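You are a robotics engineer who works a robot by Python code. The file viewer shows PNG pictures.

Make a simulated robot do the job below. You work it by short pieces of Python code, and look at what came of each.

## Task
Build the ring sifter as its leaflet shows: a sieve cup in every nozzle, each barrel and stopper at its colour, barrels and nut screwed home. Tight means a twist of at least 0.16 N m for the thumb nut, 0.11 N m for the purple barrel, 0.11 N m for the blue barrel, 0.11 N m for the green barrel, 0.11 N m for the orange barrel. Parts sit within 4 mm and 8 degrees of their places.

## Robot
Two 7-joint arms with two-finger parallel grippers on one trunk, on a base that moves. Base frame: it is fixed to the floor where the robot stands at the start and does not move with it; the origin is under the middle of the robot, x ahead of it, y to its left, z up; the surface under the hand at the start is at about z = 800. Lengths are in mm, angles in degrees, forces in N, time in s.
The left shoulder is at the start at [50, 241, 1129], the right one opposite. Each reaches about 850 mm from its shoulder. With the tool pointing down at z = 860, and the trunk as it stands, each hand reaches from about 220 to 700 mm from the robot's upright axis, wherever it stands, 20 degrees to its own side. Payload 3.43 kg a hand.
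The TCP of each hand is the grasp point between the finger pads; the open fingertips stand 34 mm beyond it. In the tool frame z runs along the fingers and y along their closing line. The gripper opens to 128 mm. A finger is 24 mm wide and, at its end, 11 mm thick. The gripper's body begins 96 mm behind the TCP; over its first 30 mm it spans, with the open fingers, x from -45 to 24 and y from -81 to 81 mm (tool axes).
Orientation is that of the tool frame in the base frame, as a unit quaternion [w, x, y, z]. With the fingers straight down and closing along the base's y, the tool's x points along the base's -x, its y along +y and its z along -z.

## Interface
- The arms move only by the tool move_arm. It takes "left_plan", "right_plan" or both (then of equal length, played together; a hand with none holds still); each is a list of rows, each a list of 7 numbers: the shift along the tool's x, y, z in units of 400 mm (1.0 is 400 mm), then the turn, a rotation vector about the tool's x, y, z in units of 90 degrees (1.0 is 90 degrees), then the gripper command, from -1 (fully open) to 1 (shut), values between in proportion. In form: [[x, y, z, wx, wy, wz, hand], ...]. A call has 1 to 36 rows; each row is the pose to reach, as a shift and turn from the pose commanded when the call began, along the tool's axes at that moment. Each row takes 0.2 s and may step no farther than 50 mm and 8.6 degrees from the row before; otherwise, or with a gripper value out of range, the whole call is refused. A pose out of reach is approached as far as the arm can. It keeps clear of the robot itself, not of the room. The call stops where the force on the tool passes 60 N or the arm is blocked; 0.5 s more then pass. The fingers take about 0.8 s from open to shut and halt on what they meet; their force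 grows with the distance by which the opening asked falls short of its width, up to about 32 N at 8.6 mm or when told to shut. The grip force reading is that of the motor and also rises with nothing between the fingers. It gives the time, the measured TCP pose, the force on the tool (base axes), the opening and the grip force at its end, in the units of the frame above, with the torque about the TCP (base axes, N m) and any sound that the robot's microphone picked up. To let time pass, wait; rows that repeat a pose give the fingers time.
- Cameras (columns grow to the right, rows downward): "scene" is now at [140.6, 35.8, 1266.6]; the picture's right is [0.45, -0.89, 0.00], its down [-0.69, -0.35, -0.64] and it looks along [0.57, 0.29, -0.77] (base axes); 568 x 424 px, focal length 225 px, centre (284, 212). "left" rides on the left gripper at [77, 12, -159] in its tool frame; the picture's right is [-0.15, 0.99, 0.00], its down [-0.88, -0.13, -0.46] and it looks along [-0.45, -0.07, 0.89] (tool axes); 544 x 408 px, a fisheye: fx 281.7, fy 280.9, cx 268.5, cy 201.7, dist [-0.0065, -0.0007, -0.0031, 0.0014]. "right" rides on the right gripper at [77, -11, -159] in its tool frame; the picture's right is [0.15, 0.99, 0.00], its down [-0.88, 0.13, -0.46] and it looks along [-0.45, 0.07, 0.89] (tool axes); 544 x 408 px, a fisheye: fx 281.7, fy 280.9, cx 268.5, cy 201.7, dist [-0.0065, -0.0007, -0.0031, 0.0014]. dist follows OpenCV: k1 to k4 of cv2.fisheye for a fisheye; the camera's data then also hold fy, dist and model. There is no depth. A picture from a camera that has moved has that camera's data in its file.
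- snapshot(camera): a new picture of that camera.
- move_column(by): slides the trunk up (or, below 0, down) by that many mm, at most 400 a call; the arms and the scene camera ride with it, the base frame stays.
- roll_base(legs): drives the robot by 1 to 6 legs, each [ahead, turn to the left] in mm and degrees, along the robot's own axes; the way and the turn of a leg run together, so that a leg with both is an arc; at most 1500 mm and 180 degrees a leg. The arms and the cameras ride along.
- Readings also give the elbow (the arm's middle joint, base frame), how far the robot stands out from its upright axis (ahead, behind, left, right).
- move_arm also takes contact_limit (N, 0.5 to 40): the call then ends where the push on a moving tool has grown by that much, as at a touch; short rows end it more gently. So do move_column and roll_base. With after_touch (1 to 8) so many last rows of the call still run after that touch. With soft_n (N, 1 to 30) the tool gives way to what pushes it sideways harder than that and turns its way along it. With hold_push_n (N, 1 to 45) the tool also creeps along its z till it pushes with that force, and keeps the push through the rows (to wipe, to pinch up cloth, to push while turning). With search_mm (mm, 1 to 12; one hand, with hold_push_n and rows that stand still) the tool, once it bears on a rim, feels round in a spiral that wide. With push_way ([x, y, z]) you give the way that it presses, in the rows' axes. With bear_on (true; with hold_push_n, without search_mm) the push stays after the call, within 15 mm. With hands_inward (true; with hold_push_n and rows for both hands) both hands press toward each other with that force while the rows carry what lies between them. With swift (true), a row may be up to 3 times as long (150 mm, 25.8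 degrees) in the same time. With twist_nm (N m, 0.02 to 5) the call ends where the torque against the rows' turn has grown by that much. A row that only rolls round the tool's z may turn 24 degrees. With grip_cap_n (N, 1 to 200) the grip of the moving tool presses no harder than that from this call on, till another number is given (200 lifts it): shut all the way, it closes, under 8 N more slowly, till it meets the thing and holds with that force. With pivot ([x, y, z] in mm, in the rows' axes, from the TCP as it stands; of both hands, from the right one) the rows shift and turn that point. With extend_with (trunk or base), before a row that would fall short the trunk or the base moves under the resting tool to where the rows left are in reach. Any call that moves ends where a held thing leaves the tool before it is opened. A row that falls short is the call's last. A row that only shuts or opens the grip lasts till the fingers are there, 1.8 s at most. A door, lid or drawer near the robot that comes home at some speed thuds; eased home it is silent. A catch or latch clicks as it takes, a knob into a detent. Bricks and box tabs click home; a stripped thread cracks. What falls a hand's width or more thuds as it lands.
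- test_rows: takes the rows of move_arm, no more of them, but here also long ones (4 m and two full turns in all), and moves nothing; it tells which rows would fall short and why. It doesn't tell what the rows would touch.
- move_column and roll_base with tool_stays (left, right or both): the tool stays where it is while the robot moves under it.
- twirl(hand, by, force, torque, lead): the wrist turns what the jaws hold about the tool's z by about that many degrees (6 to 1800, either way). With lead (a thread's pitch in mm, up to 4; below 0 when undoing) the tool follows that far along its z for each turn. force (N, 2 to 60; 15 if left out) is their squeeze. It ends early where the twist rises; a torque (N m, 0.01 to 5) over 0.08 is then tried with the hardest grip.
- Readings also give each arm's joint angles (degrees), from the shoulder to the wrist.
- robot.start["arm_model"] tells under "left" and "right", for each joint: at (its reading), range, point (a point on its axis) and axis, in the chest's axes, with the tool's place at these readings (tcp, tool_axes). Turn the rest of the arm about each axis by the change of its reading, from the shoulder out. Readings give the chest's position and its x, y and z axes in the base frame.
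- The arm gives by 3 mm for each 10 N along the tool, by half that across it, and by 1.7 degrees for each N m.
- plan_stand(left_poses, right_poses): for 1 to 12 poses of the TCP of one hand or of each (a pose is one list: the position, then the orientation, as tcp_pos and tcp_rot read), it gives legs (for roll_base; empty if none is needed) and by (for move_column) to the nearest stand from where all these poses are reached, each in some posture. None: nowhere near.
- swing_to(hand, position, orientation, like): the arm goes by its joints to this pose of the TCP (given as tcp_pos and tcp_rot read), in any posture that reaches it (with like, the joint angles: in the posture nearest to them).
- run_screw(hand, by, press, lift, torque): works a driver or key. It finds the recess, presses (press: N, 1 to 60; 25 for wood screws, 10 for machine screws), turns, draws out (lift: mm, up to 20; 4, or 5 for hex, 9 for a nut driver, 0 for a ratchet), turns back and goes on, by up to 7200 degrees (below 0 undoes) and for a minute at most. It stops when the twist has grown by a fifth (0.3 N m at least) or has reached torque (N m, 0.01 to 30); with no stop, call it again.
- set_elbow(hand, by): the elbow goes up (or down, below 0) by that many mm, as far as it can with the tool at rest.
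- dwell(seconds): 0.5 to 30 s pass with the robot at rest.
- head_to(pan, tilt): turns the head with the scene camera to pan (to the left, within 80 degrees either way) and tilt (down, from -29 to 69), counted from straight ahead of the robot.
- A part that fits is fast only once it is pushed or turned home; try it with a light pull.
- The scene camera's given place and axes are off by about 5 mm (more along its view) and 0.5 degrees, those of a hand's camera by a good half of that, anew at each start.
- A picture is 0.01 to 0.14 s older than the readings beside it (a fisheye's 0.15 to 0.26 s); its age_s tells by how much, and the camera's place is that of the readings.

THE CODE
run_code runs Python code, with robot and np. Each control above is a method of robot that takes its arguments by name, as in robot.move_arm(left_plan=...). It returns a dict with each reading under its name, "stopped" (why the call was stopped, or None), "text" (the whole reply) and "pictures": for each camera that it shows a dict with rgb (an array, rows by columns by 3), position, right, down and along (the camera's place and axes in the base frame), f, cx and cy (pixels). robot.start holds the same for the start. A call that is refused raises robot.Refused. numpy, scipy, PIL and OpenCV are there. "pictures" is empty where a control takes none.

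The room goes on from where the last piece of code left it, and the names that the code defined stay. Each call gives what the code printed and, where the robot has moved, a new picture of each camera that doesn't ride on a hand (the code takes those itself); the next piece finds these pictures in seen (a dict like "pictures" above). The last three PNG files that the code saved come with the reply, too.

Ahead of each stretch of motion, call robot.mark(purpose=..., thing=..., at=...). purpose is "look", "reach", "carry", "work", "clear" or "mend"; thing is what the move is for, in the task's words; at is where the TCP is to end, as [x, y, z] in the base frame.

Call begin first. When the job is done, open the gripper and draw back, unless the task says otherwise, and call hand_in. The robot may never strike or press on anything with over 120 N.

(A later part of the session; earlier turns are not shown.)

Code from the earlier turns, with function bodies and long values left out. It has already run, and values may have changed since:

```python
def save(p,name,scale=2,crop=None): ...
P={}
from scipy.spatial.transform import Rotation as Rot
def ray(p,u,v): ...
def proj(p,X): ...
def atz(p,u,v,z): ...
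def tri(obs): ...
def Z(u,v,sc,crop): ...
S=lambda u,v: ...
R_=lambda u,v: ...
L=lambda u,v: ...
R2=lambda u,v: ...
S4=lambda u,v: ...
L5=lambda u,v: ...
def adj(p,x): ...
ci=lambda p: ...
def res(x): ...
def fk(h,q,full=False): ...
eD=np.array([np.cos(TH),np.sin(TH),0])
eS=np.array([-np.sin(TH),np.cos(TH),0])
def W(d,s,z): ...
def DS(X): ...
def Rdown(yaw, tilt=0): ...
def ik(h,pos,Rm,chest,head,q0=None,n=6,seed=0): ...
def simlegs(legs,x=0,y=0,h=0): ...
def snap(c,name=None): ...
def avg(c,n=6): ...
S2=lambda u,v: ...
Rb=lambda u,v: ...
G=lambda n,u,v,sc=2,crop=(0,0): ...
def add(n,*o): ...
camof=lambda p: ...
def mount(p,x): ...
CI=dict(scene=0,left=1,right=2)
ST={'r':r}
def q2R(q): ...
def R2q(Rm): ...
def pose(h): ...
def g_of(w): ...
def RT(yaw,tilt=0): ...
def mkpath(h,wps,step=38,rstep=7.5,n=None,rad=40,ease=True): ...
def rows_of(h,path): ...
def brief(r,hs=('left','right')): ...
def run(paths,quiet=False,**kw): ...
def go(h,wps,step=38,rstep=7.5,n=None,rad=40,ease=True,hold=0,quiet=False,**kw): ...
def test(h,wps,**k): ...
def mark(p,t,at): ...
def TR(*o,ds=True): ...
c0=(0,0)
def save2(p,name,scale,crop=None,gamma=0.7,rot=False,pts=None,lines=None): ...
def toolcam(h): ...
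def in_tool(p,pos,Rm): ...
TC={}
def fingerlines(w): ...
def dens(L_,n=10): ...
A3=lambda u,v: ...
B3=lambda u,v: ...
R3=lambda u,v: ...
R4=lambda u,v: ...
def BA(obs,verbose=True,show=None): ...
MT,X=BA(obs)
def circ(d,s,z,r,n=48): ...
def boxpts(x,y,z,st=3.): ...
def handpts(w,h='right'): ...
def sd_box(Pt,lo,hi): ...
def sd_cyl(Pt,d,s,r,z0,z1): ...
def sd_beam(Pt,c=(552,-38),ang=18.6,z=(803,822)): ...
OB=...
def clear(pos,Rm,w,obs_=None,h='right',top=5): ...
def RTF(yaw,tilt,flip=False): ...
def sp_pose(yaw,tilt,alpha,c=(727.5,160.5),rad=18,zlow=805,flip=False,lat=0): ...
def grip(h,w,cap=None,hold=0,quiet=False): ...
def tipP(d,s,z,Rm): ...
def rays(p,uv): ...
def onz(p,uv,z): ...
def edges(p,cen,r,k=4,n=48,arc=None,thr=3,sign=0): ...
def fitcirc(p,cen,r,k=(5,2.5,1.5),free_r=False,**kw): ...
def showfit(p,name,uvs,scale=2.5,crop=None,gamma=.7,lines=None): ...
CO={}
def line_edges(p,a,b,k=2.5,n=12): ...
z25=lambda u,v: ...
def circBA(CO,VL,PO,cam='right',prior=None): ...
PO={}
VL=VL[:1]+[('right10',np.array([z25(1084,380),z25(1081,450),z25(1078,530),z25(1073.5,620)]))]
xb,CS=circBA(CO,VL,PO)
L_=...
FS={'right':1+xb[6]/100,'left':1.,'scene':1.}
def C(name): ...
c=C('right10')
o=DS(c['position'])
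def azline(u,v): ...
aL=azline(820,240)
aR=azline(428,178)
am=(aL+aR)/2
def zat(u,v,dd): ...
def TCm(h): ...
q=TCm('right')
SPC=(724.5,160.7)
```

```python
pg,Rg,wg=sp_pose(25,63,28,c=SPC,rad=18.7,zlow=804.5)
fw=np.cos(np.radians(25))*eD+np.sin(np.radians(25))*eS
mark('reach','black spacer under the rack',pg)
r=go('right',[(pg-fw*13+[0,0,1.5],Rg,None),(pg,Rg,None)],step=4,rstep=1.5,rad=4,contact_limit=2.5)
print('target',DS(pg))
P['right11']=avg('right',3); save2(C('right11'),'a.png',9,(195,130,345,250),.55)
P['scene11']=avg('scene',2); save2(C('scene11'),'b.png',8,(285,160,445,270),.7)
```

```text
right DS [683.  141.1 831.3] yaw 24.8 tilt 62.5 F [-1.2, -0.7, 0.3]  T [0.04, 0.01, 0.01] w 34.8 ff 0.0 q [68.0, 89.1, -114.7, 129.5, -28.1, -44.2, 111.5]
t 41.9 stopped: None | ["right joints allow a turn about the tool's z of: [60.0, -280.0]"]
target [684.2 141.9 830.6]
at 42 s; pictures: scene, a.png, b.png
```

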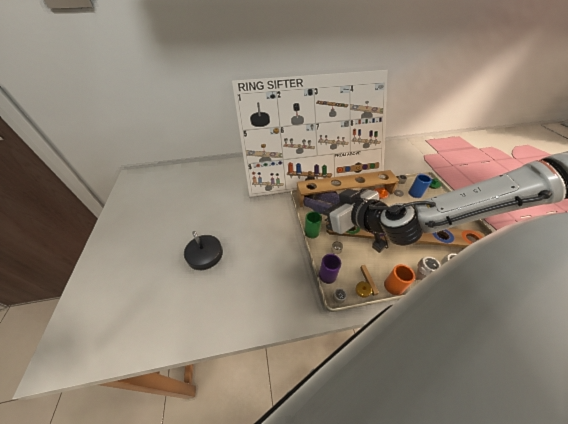

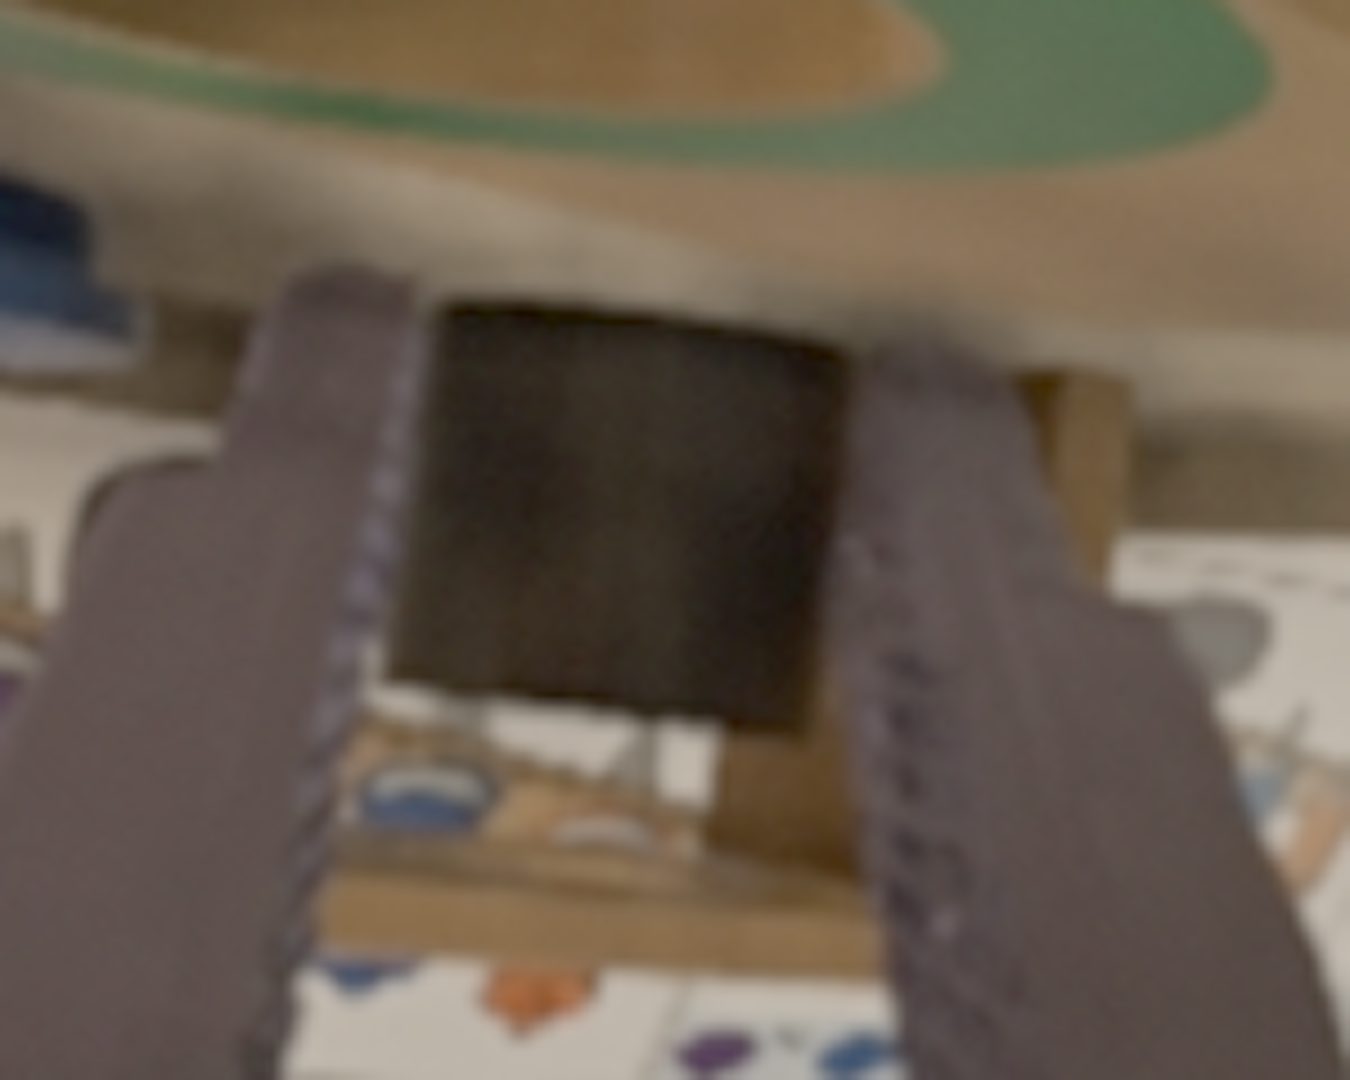

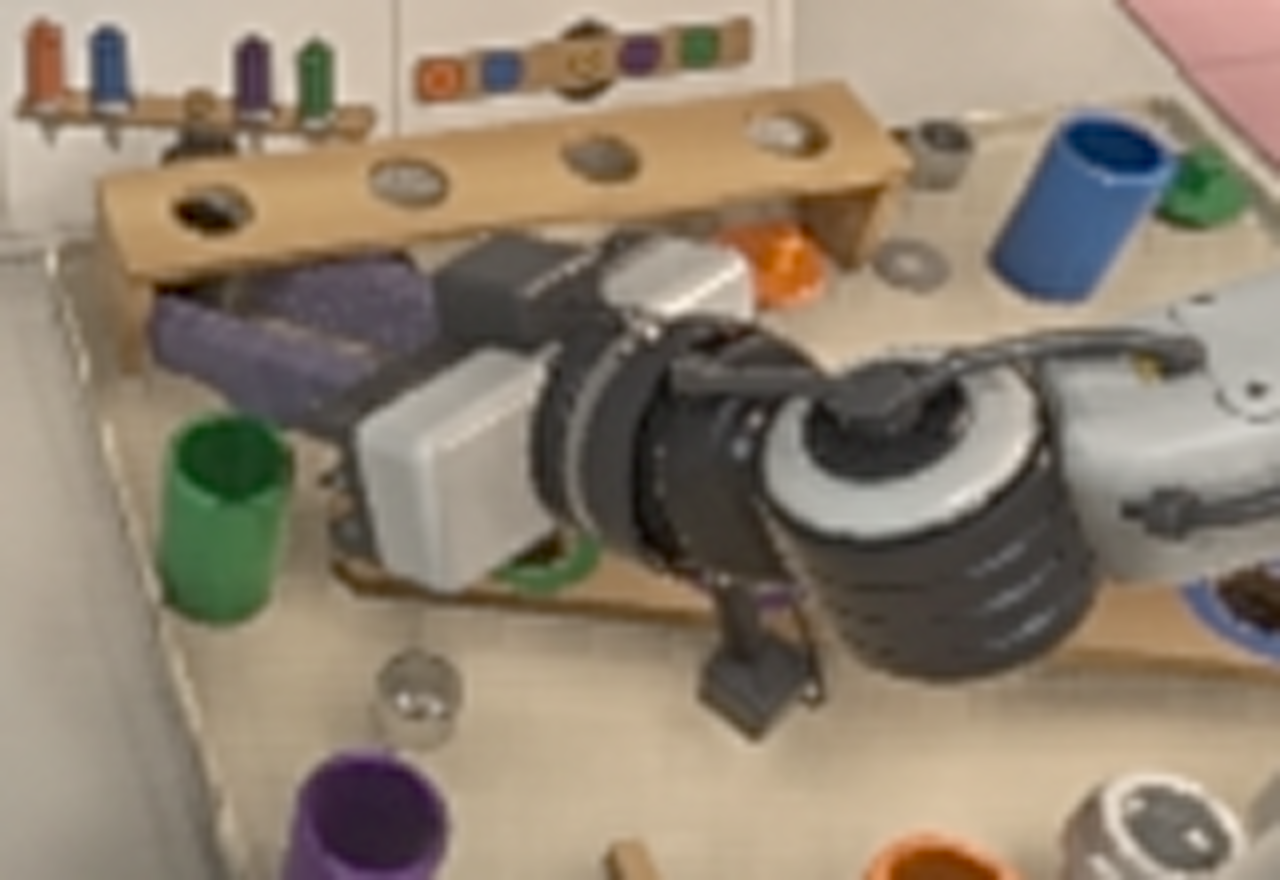

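```python
p,Rm=pose('right')
r=go('right',[(p+fw*4.5+Rm[:,1]*0.7+[0,0,-0.6],None,None)],n=4,ease=False,contact_limit=2)
r=grip('right',0,10)
P['right12']=avg('right',3); save2(C('right12'),'a.png',9,(195,130,345,250),.55)
```

```text
right DS [686.7 142.4 830. ] yaw 24.8 tilt 62.5 F [0.1, -0.4, 0.6]  T [-0.01, -0.03, -0.02] w 34.7 ff 0.1 q [68.1, 88.7, -114.4, 129.2, -27.7, -44.3, 111.3]
t 43.3 stopped: stopped in row 4 (right hand): the force on the tool changed by as much as was asked; the commanded pose now lies on the row's line, as far along as the tool got | ["right joints allow a turn about the tool's z of: [60.0, -280.0]", "stopped in row 4 (right hand): the force on the tool changed by as much as was asked; the commanded pose now lies on the row's line, as far along as the tool got"]
right DS [684.4 142.2 830.6] yaw 24.7 tilt 62.9 F [0.6, -0.4, -0.3] [-0.15, -0.23, 0.03] T [0.0, 0.01, -0.01] w 0.0 ff 5.4 q [67.8, 88.8, -114.5, 129.2, -28.5, -44.2, 112.3]
t 45.8 stopped: None | ["right joints allow a turn about the tool's z of: [60.0, -280.0]"]
at 46 s; pictures: scene, a.png
```

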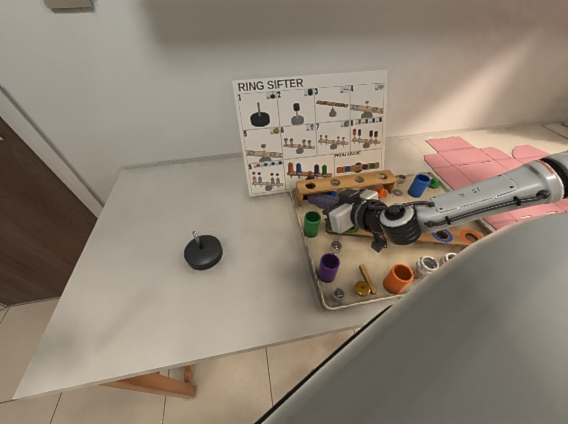

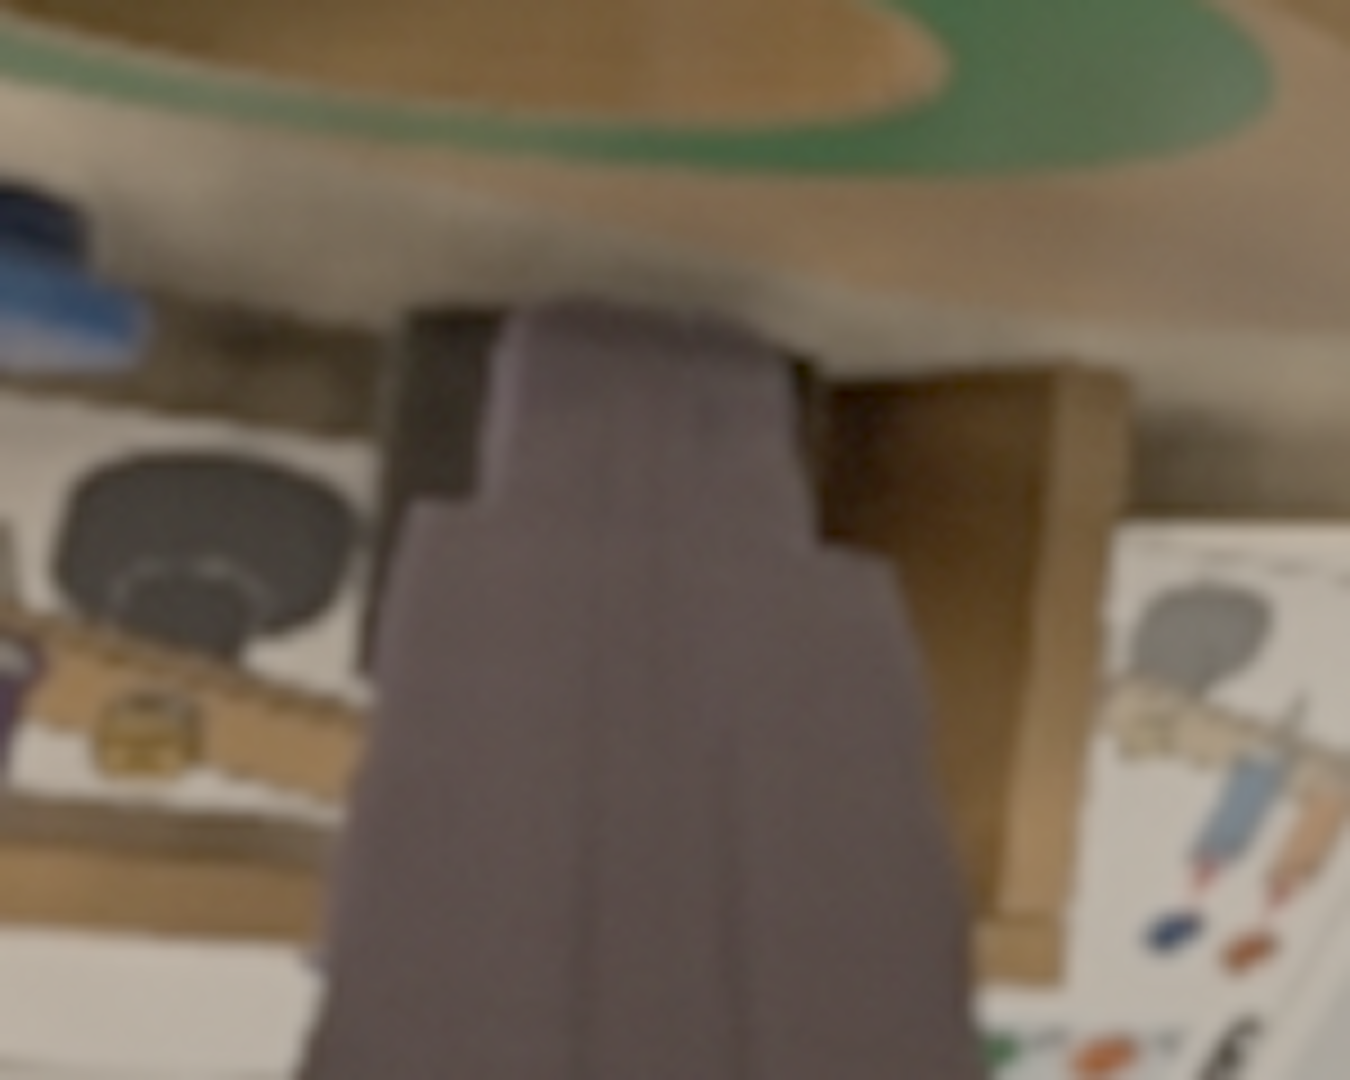

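```python
c=C('right12'); o=DS(c['position']); print(o)
def azl(u,v): d=rays(c,[Z(u,v,9,(195,130))])[0]; return np.arctan2(d@eS,d@eD)
aL=azl(826,375); aR=azl(400,330); am=(aL+aR)/2
for dd in(730,734,738):
    rng=(dd-o[0])/np.cos(am); print('spacer',dd,round(o[1]+rng*np.sin(am),1),'r',round(rng*np.sin((aL-aR)/2),1))
# tray's back rim in the earlier view from above the rack
c=C('right6')
for u,v in[(437,280),(445,200),(458,100),(452,280),(462,180)]: print([DS(atz(c,*Z(u,v,2,c0),z)) for z in(804,812)])
save2(C('right6'),'a.png',8,(185,60,275,190),.7,lines=[dens([W(dd,-60,z),W(dd,60,z)]) for dd,z in[(752,803.5),(757,812),(765,800)]])
def RB(psi,t): return RT(psi,-t)@Rot.from_euler('z',-90,degrees=True).as_matrix()
def backpose(d,s,z,psi,t,w):
    Rm=RB(psi,t); return W(d,s,z)-Rm@[0,-w/2,34],Rm
def handpts(w,h='right'):
    o={}
    for sg,n in((1,'fL'),(-1,'fR')):
        a=np.r_[boxpts((-12,12),(w/2,w/2+11),(-5,34),1.5),boxpts((-12,12),(w/2,w/2+16),(-96,-5))]; a[:,1]*=sg; o[n]=a
    o['body']=np.r_[boxpts((-45,24),(-81,81),(-150,-96),6),boxpts((-42,42),(-42,42),(-280,-150),10)]
    cy=-11 if h=='right' else 12
    o['cam']=boxpts((62,102),(cy-18,cy+18),(-192,-152),5)
    return o
OB['rim']=lambda p:sd_box(p,(753,-255,800),(760,200,813))
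for w in(100,128):
  for t in(28,32,35):
    for tip in[(757,168,826,18,t-6),(722,156,811,18,t)]:
        p,Rm=backpose(*tip,w); print(w,tip,clear(p,Rm,w,top=4))
r0=ST['r']; chest=np.array(r0['chest position']); hd=r0['robot x, y, heading'][2]
for dz in(0,100):
  for tip in[(757,168,826,18,26),(722,156,811,18,32)]:
    p,Rm=backpose(*tip,110); print(dz,ik('right',p,Rm,chest+[0,0,dz],hd,n=5)[:3])
```

```text
[531.9  61.  827.5]
spacer 730 160.9 r 18.6
spacer 734 162.9 r 19.0
spacer 738 164.9 r 19.4
[array([759.2,  35. , 804. ]), array([758.1,  32.7, 812. ])]
[array([759.1,   0.5, 804. ]), array([758. ,  -0.7, 812. ])]
[array([758.7, -41.1, 804. ]), array([757.6, -40.8, 812. ])]
[array([752.8,  34.3, 804. ]), array([751.9,  32. , 812. ])]
[array([753.1,  -8.5, 804. ]), array([752.2,  -9.4, 812. ])]
100 (757, 168, 826, 18, 22) [(-0.8, 'body', 'leaflet'), (5.6, 'fR', 'leaflet'), (9.4, 'fR', 'rim'), (11.6, 'fR', 'leg')]
100 (722, 156, 811, 18, 28) [(-2.2, 'fR', 'plate'), (2.3, 'fR', 'floor'), (6.6, 'fR', 'leg'), (9.7, 'body', 'leaflet')]
100 (757, 168, 826, 18, 26) [(-9.7, 'body', 'leaflet'), (2.9, 'fR', 'leaflet'), (8.6, 'fR', 'rim'), (11.6, 'fR', 'leg')]
100 (722, 156, 811, 18, 32) [(-1.4, 'body', 'leaflet'), (-1.0, 'fR', 'plate'), (1.7, 'fR', 'floor'), (6.5, 'fR', 'leg')]
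100 (757, 168, 826, 18, 29) [(-16.3, 'body', 'leaflet'), (0.9, 'fR', 'leaflet'), (8.0, 'fR', 'rim'), (11.6, 'fR', 'leg')]
100 (722, 156, 811, 18, 35) [(-10.5, 'body', 'leaflet'), (0.9, 'fR', 'plate'), (1.2, 'fR', 'floor'), (6.5, 'fR', 'leg')]
128 (757, 168, 826, 18, 22) [(5.6, 'fR', 'leaflet'), (9.4, 'fR', 'rim'), (11.6, 'fR', 'leg'), (12.6, 'body', 'leaflet')]
128 (722, 156, 811, 18, 28) [(-2.2, 'fR', 'plate'), (2.3, 'fR', 'floor'), (6.6, 'fR', 'leg'), (12.9, 'fR', 'rim')]
128 (757, 168, 826, 18, 26) [(2.9, 'fR', 'leaflet'), (3.8, 'body', 'leaflet'), (8.6, 'fR', 'rim'), (11.6, 'fR', 'leg')]
128 (722, 156, 811, 18, 32) [(-1.0, 'fR', 'plate'), (1.7, 'fR', 'floor'), (6.5, 'fR', 'leg'), (11.8, 'fR', 'rim')]
128 (757, 168, 826, 18, 29) [(-2.8, 'body', 'leaflet'), (0.9, 'fR', 'leaflet'), (8.0, 'fR', 'rim'), (11.6, 'fR', 'leg')]
128 (722, 156, 811, 18, 35) [(0.9, 'fR', 'plate'), (1.2, 'fR', 'floor'), (2.9, 'body', 'leaflet'), (6.5, 'fR', 'leg')]
0 [(np.float64(0.0), array([ 109.,   33., -145.,   55.,  -43.,   92.,  102.])), (np.float64(0.0), array([ 105.,   -4.,  133.,   55., -141.,  -90., -117.])), (np.float64(0.0), array([  85.,  -12.,   89.,   55., -102., -108., -128.]))]
0 [(np.float64(0.0), array([ 107.,   34., -145.,   58.,  -43.,   94.,  103.])), (np.float64(0.0), array([ 103.,   -5.,  134.,   58., -144.,  -92., -118.])), (np.float64(0.0), array([  85.,  -13.,   94.,   58., -109., -108., -130.]))]
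100 [(np.float64(0.0), array([  95.,   30., -145.,   47.,  -42.,   84.,   98.])), (np.float64(0.0), array([  91.,   -2.,  133.,   47., -135.,  -85., -115.])), (np.float64(0.0), array([  75.,   -8.,   88.,   47.,  -93., -101., -123.]))]
100 [(np.float64(0.0), array([  89.,   -2.,  133.,   49., -137.,  -87., -115.])), (np.float64(0.0), array([  74.,   -9.,   93.,   49.,  -99., -102., -124.])), (np.float64(0.1), array([  93.,   30., -145.,   49.,  -41.,   87.,   98.]))]
at 46 s; pictures: a.png
```

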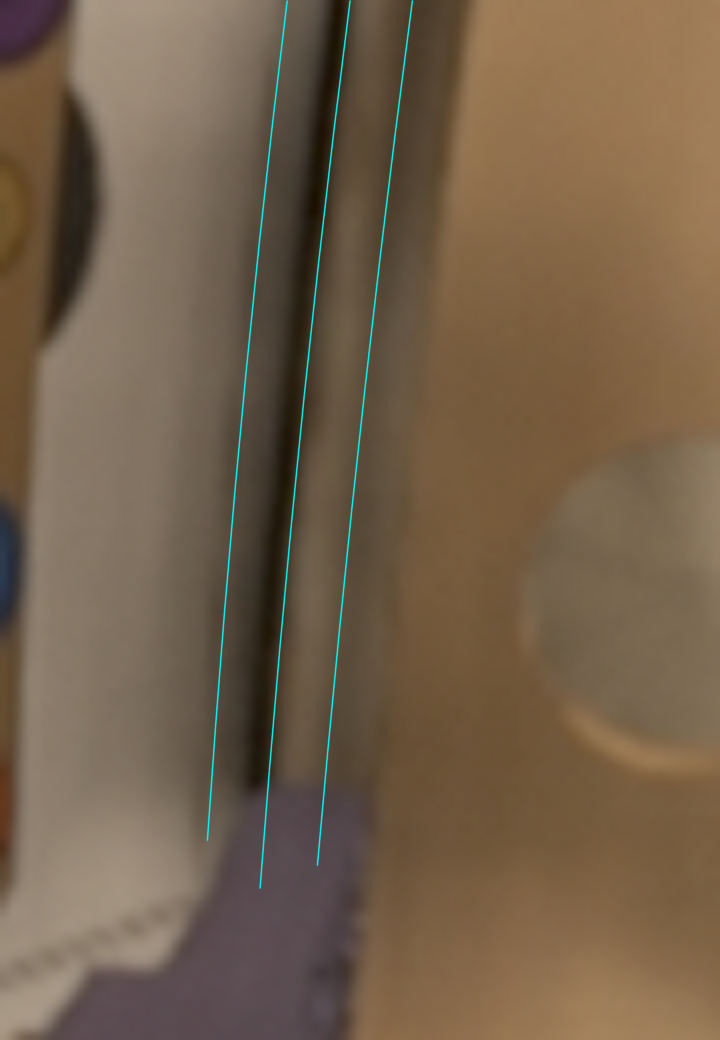

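```python
T25=lambda n,u,v:(n,u,v,2.5,c0)
pts=[TR(T25('right3',329,520),T25('right4',501,56),T25('right10',47,437)),TR(T25('right3',520,547),T25('right4',474,379),T25('right10',300,474)),TR(T25('right4',205,52),T25('right10',79,637)),
 TR(T25('right4',485,203),T25('right10',154,454))]
for p,e in pts: print(p,e,'model d',round(765+.535*(p[2]-800),1))
print('TL',TR(('scene0',432,55,4,(130,30)),('scene2',465,157,2,c0),('left2',92,755,2,c0)))
p,Rm=pose('right')
pa,Ra=backpose(757,168,880,15,10,128); pb,Rb_=backpose(757,168,826,15,12,128); pc,Rc=backpose(742,164,818,18,22,128); pd,Rd=backpose(724,154,811,18,31,128)
wps=[(p-fw*30+[0,0,8],None,0),(W(652,124,868),RT(22,42),10),(W(650,135,925),RT(45,12),70),(pa,Ra,128)]
for a,b,w in mkpath('right',wps,rad=20): print(DS(a),clear(a,b,w,top=2))
for a,b in[(pb,Rb_),(pc,Rc),(pd,Rd)]: print(DS(a),clear(a,b,128,top=5))
test('right',wps+[(pb,Rb_,128),(pc,Rc,128),(pd,Rd,128)],rad=20)
```

```text
[783.4 -55.4 843.4] [3.1, 1.4, 2.6] model d 788.2
[783.8  46.8 843.6] [3.1, 1.6, 2.5] model d 788.3
[828.2 -49.  922.1] [1.2, 1.2] model d 830.3
[782.7  -9.2 841.6] [0.7, 0.7] model d 787.3
TL (array([ 911.5,  325.7, 1068.7]), [3.5, 2.7, 5.7])
[668.8 134.9 835.2] [(5.5, 'fL', 'floor'), (5.5, 'fR', 'floor')]
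[658.3 129.5 843.3] [(3.2, 'cam', 'obar'), (7.7, 'fR', 'plate')]
[654.1 126.3 856.1] [(3.2, 'fR', 'plate'), (7.9, 'fL', 'plate')]
[652.7 125.4 866.6] [(2.7, 'fR', 'plate'), (10.4, 'fL', 'plate')]
[651.8 126.  877.2] [(5.6, 'fR', 'plate'), (16.7, 'fL', 'plate')]
[651.3 127.9 888. ] [(11.6, 'fR', 'plate'), (25.9, 'fL', 'plate')]
[650.9 130.  899. ] [(18.6, 'fR', 'plate'), (19.9, 'fL', 'gbar')]
[650.7 131.9 908.6] [(16.0, 'fL', 'gbar'), (25.0, 'fR', 'plate')]
[651.9 133.6 915.1] [(19.2, 'fL', 'gbar'), (28.7, 'fR', 'plate')]
[654.7 135.6 919.9] [(24.5, 'fL', 'gbar'), (31.2, 'fR', 'plate')]
[659.2 137.8 923.1] [(28.4, 'fL', 'gbar'), (33.9, 'fR', 'plate')]
[665.2 140.3 924.7] [(31.2, 'fL', 'gbar'), (34.9, 'fR', 'plate')]
[671.8 142.7 924.8] [(33.2, 'fL', 'gbar'), (34.2, 'fR', 'plate')]
[677.8 144.8 924.8] [(33.0, 'fR', 'plate'), (35.2, 'fL', 'gbar')]
[683.8 146.9 924.7] [(31.6, 'fR', 'plate'), (37.1, 'fL', 'gbar')]
[689.8 149.  924.7] [(30.9, 'fR', 'plate'), (39.4, 'fL', 'gbar')]
[695.8 151.1 924.6] [(30.2, 'fR', 'plate'), (36.7, 'fR', 'leg')]
[700.  152.6 924.6] [(29.6, 'fR', 'plate'), (34.3, 'fR', 'leaflet')]
[701.8 153.2 924.6] [(29.5, 'fR', 'plate'), (31.9, 'fR', 'leaflet')]
[703.4 153.6 872.6] [(6.3, 'fR', 'leaflet'), (11.4, 'fR', 'rim'), (12.1, 'fR', 'leg'), (16.0, 'fR', 'plate'), (20.2, 'fR', 'floor')]
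[697.7 149.6 873.5] [(0.9, 'fR', 'rim'), (5.1, 'fR', 'leg'), (7.2, 'fR', 'plate'), (10.4, 'fR', 'floor'), (15.0, 'fR', 'leaflet')]
[688.5 142.5 873.1] [(0.4, 'fR', 'plate'), (1.8, 'fR', 'floor'), (9.1, 'fR', 'leg'), (10.4, 'fR', 'rim'), (13.4, 'body', 'leaflet')]
every row is in reach
at 46 s; pictures: scene
```

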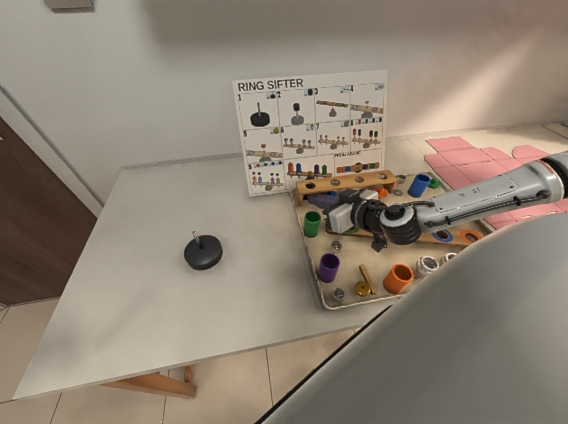

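```python
OB['leaflet']=lambda p:np.where((p[:,1]>-92)&(p[:,1]<330)&(p[:,2]<1075),(759+0.567*(p[:,2]-800)-p[:,0])*0.87,99)
p,Rm=pose('right')
pa,Ra=backpose(762,165,868,8,12,128)
wps=[(p-fw*24+[0,0,6],RT(25,58),0),(tipP(672,134,830,RT(26,38)),RT(26,38),8),(tipP(655,122,872,RT(40,16)),RT(40,16),30),(W(675,140,925),RT(75,-3),100),(pa,Ra,128)]
pth=mkpath('right',wps,rad=20)
m=[clear(a,b,w,top=1)[0] for a,b,w in pth]; print(m)
t=robot.test_rows(right_plan=rows_of('right',pth)); print(t['text'])
if 'every row' in t['text'] and min(x[0] for x in m[1:])>3.5:
    mark('mend','black spacer: push it out from behind the rack',pa)
    r=go('right',wps,rad=20,hold=1,grip_cap_n=200)
    P['right13']=avg('right',3); c=C('right13')
    L_=[circ(733,162.5,835.5,19),dens([W(691,100,853),W(691,188,853),W(742,188,853),W(742,100,853)]),dens([W(757,100,812),W(757,200,812)])]
    save2(c,'a.png',2.5,None,.65,lines=L_); save2(c,'b.png',9,(130,110,280,240),.55,lines=L_)
```

```text
[(3.1, 'fL', 'floor'), (7.0, 'fL', 'floor'), (8.1, 'fR', 'plate'), (7.3, 'fR', 'plate'), (5.8, 'fR', 'plate'), (8.9, 'fR', 'plate'), (14.4, 'fR', 'plate'), (18.6, 'fR', 'plate'), (22.2, 'fR', 'plate'), (25.3, 'fR', 'plate'), (25.3, 'fL', 'gbar'), (26.1, 'fL', 'gbar'), (27.0, 'fL', 'gbar'), (29.6, 'fL', 'gbar'), (27.4, 'fR', 'plate'), (23.6, 'fR', 'plate'), (22.8, 'fR', 'leaflet'), (19.1, 'fR', 'leaflet')]
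every row is in reach
right DS [707.  158.3 916. ] yaw 98.1 tilt 11.7 F [0.4, -0.2, -0.7]  T [0.0, 0.04, 0.05] w 126.0 ff 0.0 q [86.4, 56.3, -82.0, 81.5, 95.2, -103.5, -46.8]
t 49.9 stopped: None | ["right joints allow a turn about the tool's z of: [220.0, -120.0]"]
at 50 s; pictures: scene, a.png, b.png
```

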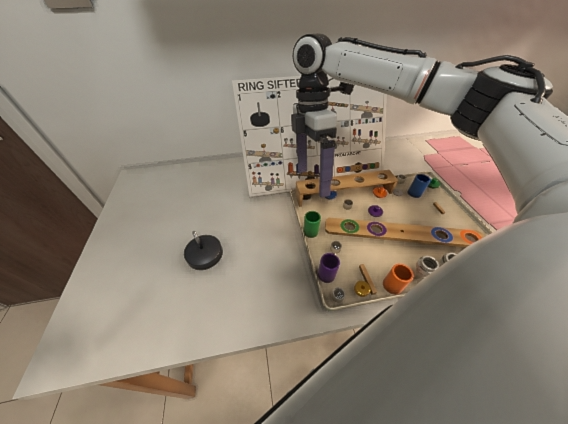

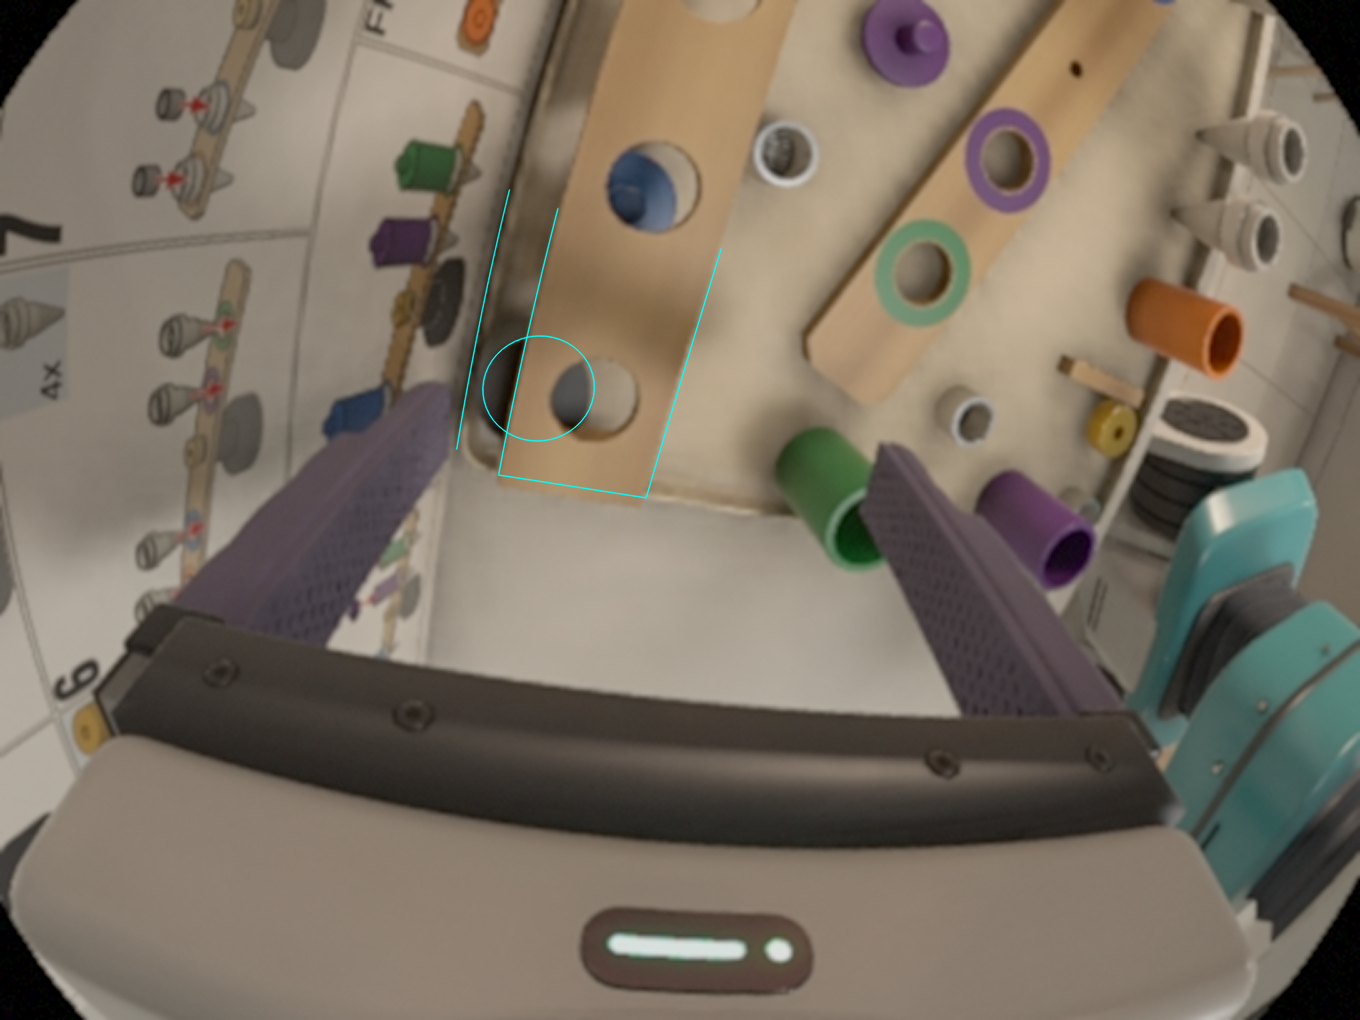

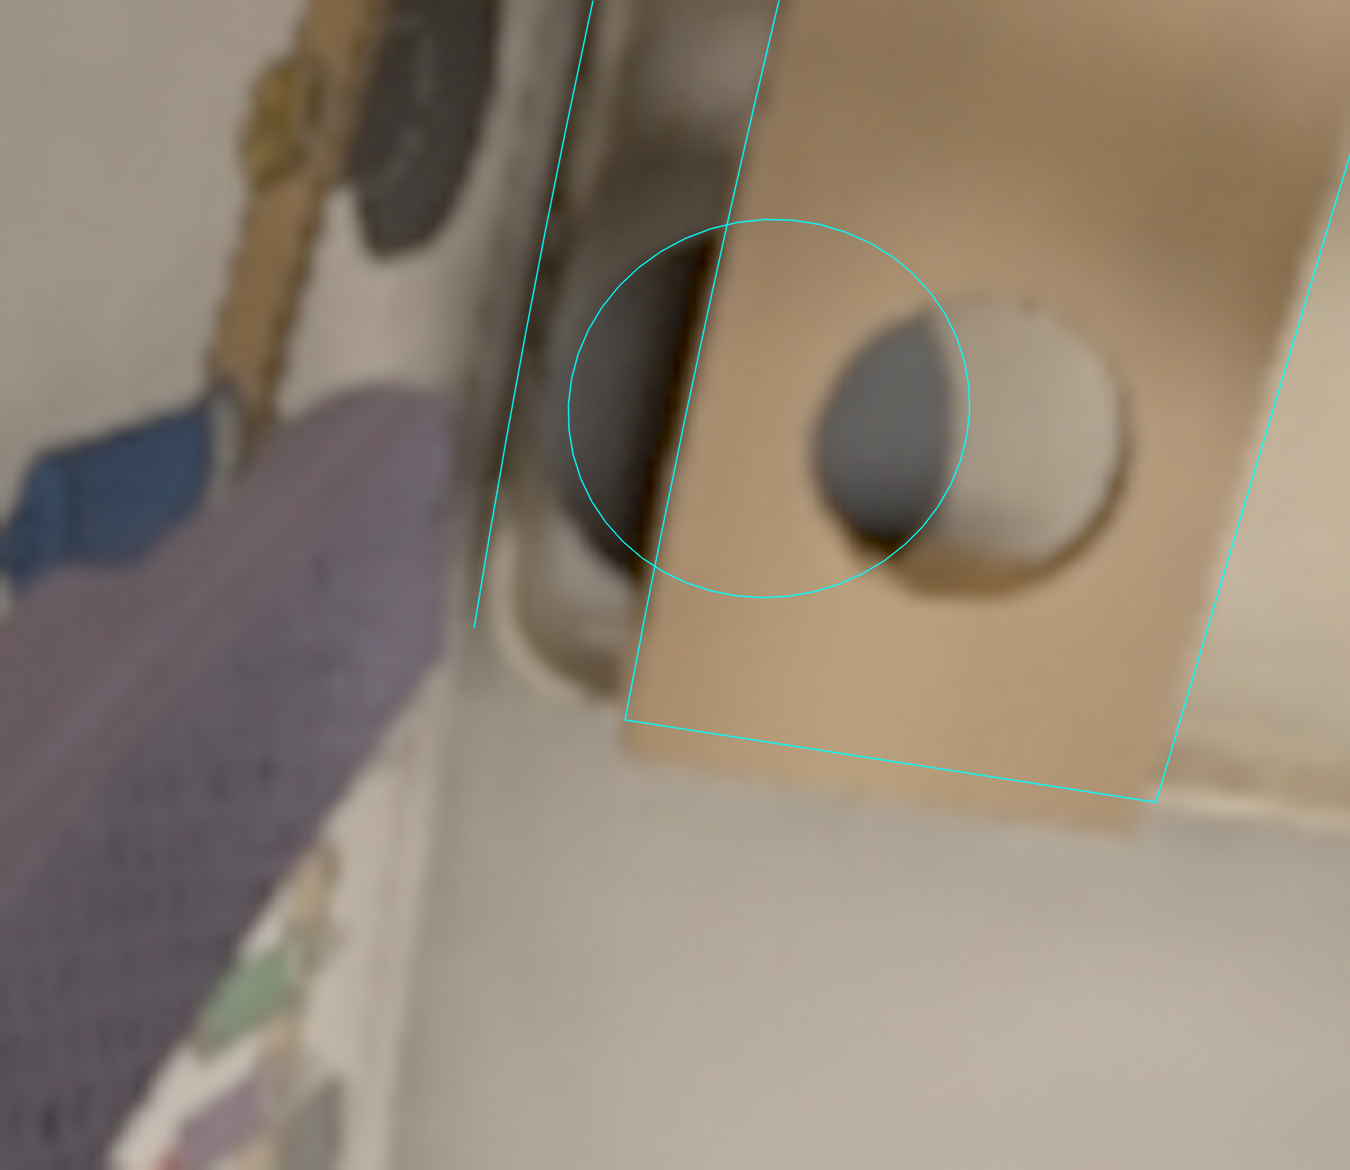

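```python
tips=[(756.5,166,829,8,12),(746,165,822,14,19),(735,161,814,18,26),(725,154,811,18,31)]
wps=[backpose(*t_,129)+(None,) for t_ in tips]
pth=mkpath('right',wps,step=7,rstep=2.5,rad=5)
print([clear(a,b,129,top=1)[0] for a,b,w in pth])
t=robot.test_rows(right_plan=rows_of('right',pth)); print(t['text'])
if 'every row' in t['text']:
    mark('mend','black spacer: push it out from behind the rack',wps[-1][0])
    r=go('right',wps[:1],step=9,contact_limit=3)
    P['right14']=avg('right',2); c=C('right14'); save2(c,'a.png',7,(130,110,330,240),.55)
    p,Rm=pose('right'); print('tip',DS(p+Rm@[0,-64.5,34]))
```

```text
[(18.0, 'fR', 'leaflet'), (15.6, 'fR', 'leaflet'), (13.2, 'fR', 'leaflet'), (10.8, 'fR', 'leaflet'), (8.4, 'fR', 'leaflet'), (6.1, 'fR', 'leaflet'), (5.4, 'fR', 'leaflet'), (5.9, 'fR', 'leaflet'), (7.2, 'fR', 'leaflet'), (5.9, 'fR', 'leg'), (3.8, 'fR', 'rim'), (1.2, 'fR', 'rim'), (1.6, 'fR', 'rim'), (3.6, 'fR', 'plate'), (2.1, 'fR', 'plate'), (0.9, 'fR', 'plate'), (0.6, 'fR', 'plate')]
every row is in reach
right DS [700.7 159.1 874.2] yaw 98.0 tilt 12.3 F [0.3, -0.5, -0.4]  T [0.0, 0.02, -0.02] w 126.0 ff 0.1 q [83.7, 56.9, -85.4, 82.5, 94.9, -97.9, -47.0]
t 52.1 stopped: None | ["right joints allow a turn about the tool's z of: [220.0, -120.0]"]
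tip [756.  166.7 827.3]
at 52 s; pictures: scene, a.png
```

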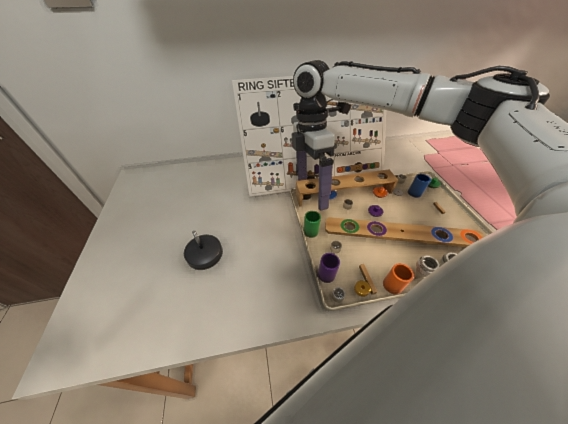

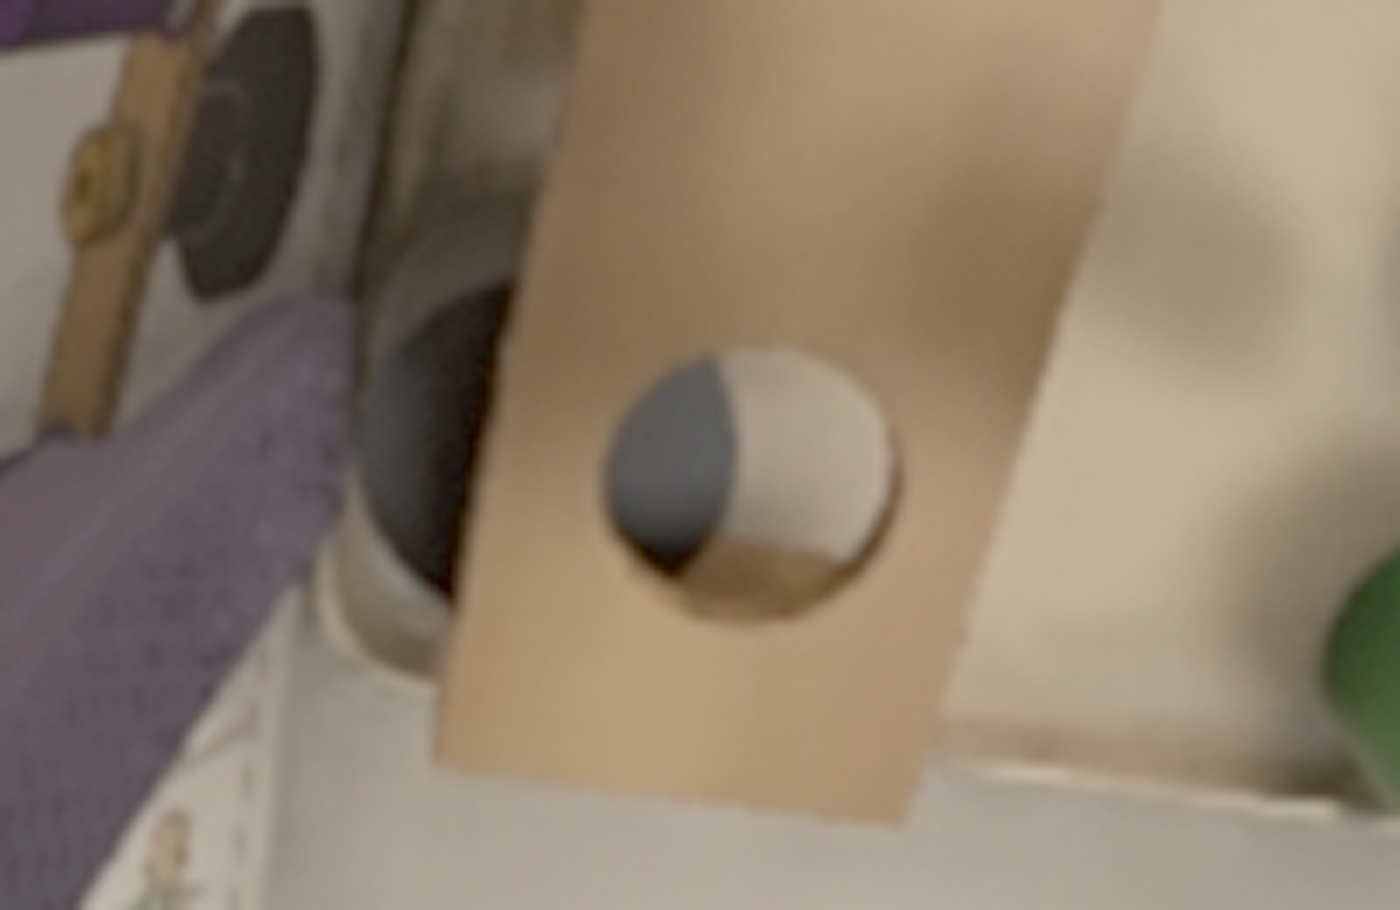

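```python
tips=[(746,165,824,14,19),(735,161,816,18,26),(724.5,153,811.5,18,32)]
wps=[backpose(*t_,129)+(None,) for t_ in tips]
r=go('right',wps,step=6,rstep=2.5,rad=5,contact_limit=4)
p,Rm=pose('right'); print('tip',DS(p+Rm@[0,-64.5,34]))
P['right15']=avg('right',2); c=C('right15'); save2(c,'a.png',7,(130,110,330,240),.55)
P['scene15']=avg('scene',3); save2(C('scene15'),'b.png',10,(285,150,385,240),.7)
```

```text
right DS [690.8 139.2 874.5] yaw 107.9 tilt 32.0 F [0.4, 1.4, -0.2]  T [0.0, -0.02, 0.0] w 126.1 ff 0.4 q [85.6, 45.6, -93.9, 60.4, 103.2, -112.0, -66.3]
t 54.7 stopped: None | ["right joints allow a turn about the tool's z of: [240.0, -100.0]"]
tip [725.6 150.5 811.5]
at 55 s; pictures: scene, a.png, b.png
```

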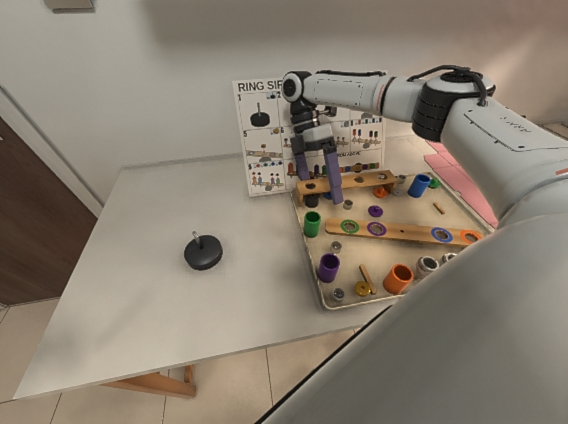

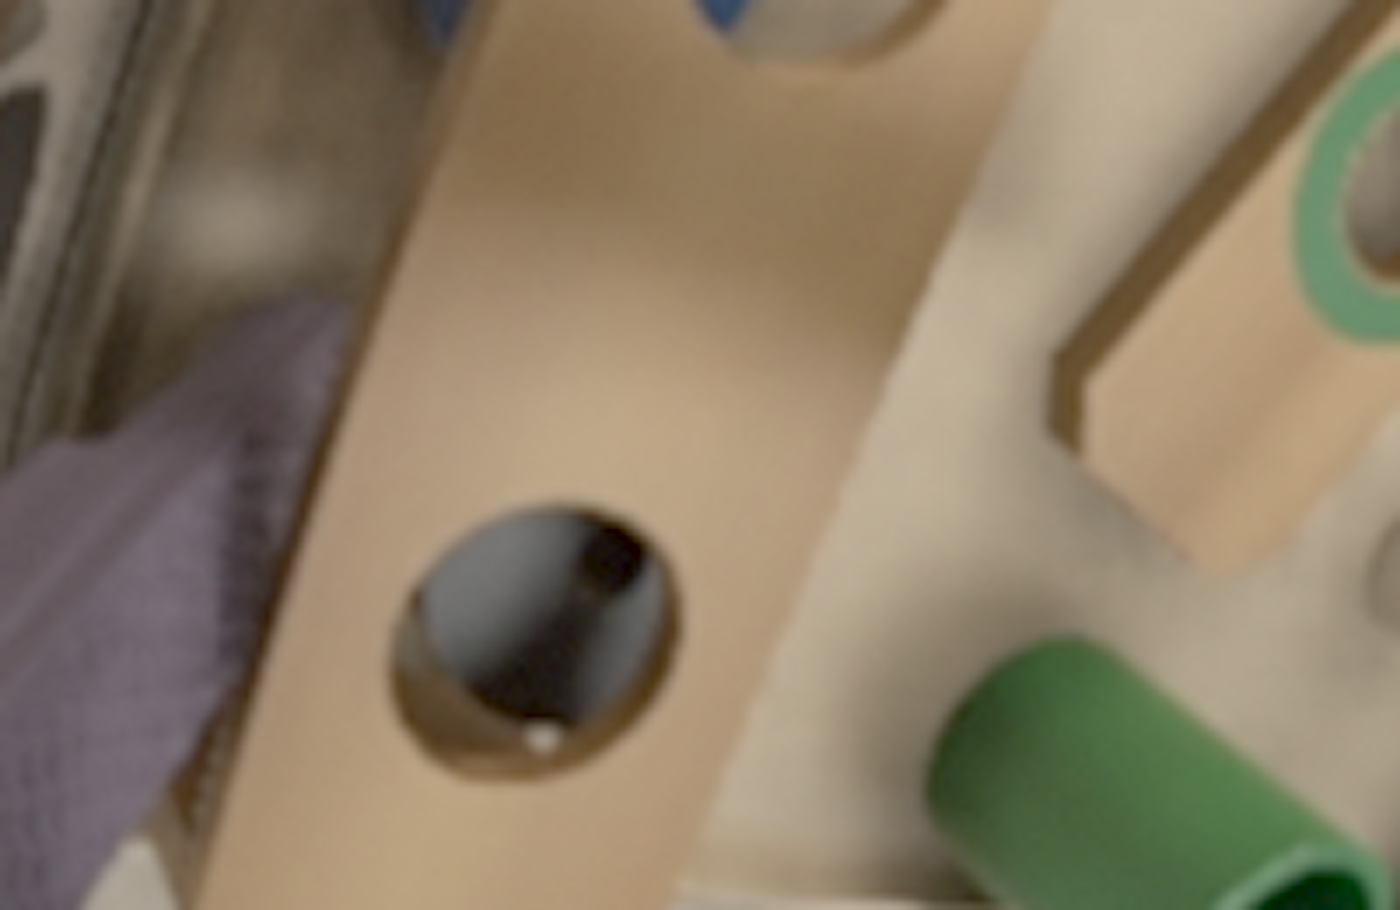

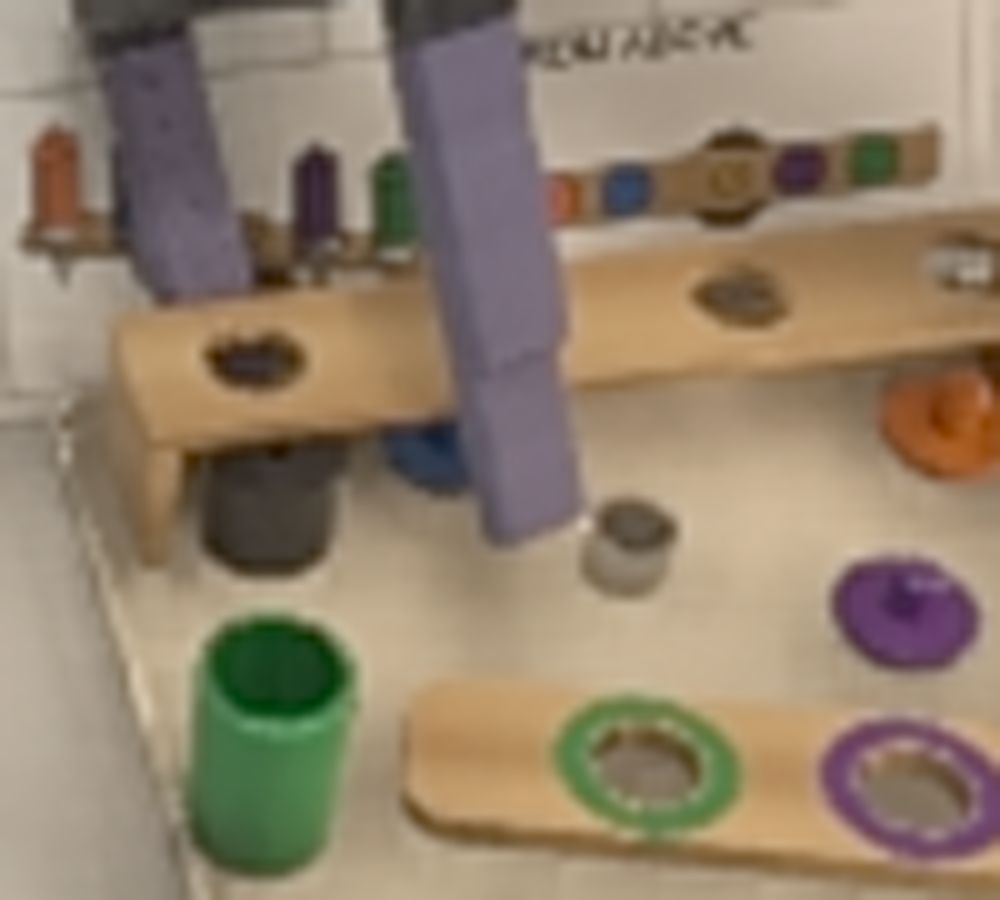

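```python
sp=DS(atz(C('right15'),*Z(612,560,7,(130,110)),835.5)); print(sp)
SPC=(sp[0],sp[1])
pg,Rg,_=sp_pose(5,46,-22,c=SPC,rad=19,zlow=805.5); print(DS(pg),clear(pg,Rg,46,top=6))
pre=pg-Rg[:,2]*42+[0,0,-6]
wps=[backpose(742,156,826,14,22,129)+(None,),backpose(756,158,862,8,10,129)+(None,),(W(680,145,925),RT(70,0),100),(tipP(662,135,872,RT(15,20)),RT(15,20),52),(tipP(672,141,838,RT(5,38)),RT(5,38),47),(pre,Rg,47)]
pth=mkpath('right',wps,rad=15,step=30)
m=[clear(a,b,w,top=1)[0] for a,b,w in pth]; print(m)
t=robot.test_rows(right_plan=rows_of('right',pth)); print(t['text'])
if 'every row' in t['text'] and min(x[0] for x in m[1:])>2.5:
    mark('reach','black spacer',pg)
    r=go('right',wps,rad=15,step=30,hold=1)
    P['right16']=avg('right',3); c=C('right16')
    L_=[circ(*SPC,835.5,19),circ(*SPC,803.5,19),dens([W(691,100,847.6),W(691,182,847.6),W(691,182,803.5)])]
    save2(c,'a.png',8,(195,120,355,260),.55,lines=L_)
```

```text
[702.  151.5 835.5]
[676.4 149.3 837.8] [(-3.0, 'fL', 'leg'), (2.0, 'fL', 'floor'), (2.0, 'fR', 'floor'), (3.2, 'fR', 'plate'), (6.6, 'fL', 'plate'), (6.9, 'fL', 'gbar')]
[(1.7, 'fR', 'plate'), (4.1, 'fR', 'plate'), (5.8, 'fR', 'plate'), (11.9, 'fR', 'plate'), (17.7, 'fR', 'plate'), (24.7, 'fR', 'plate'), (27.7, 'fL', 'gbar'), (27.0, 'fL', 'gbar'), (26.0, 'fL', 'gbar'), (23.5, 'fL', 'gbar'), (20.6, 'fL', 'gbar'), (18.5, 'fL', 'gbar'), (17.4, 'fL', 'gbar'), (16.1, 'fL', 'gbar'), (16.9, 'fL', 'gbar'), (17.3, 'fR', 'plate'), (14.1, 'fR', 'plate'), (7.2, 'fR', 'plate'), (7.0, 'fR', 'plate'), (4.7, 'fL', 'gbar'), (2.6, 'fL', 'gbar')]
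every row is in reach
right DS [645.7 147.7 860.9] yaw 5.0 tilt 46.2 F [-0.3, -0.7, 1.0]  T [0.01, 0.04, -0.03] w 46.7 ff 0.2 q [69.8, 81.3, -98.6, 142.3, 17.3, -76.2, 97.0]
t 59.5 stopped: None | ["right joints allow a turn about the tool's z of: [70.0, -280.0]"]
at 60 s; pictures: scene, a.png
```

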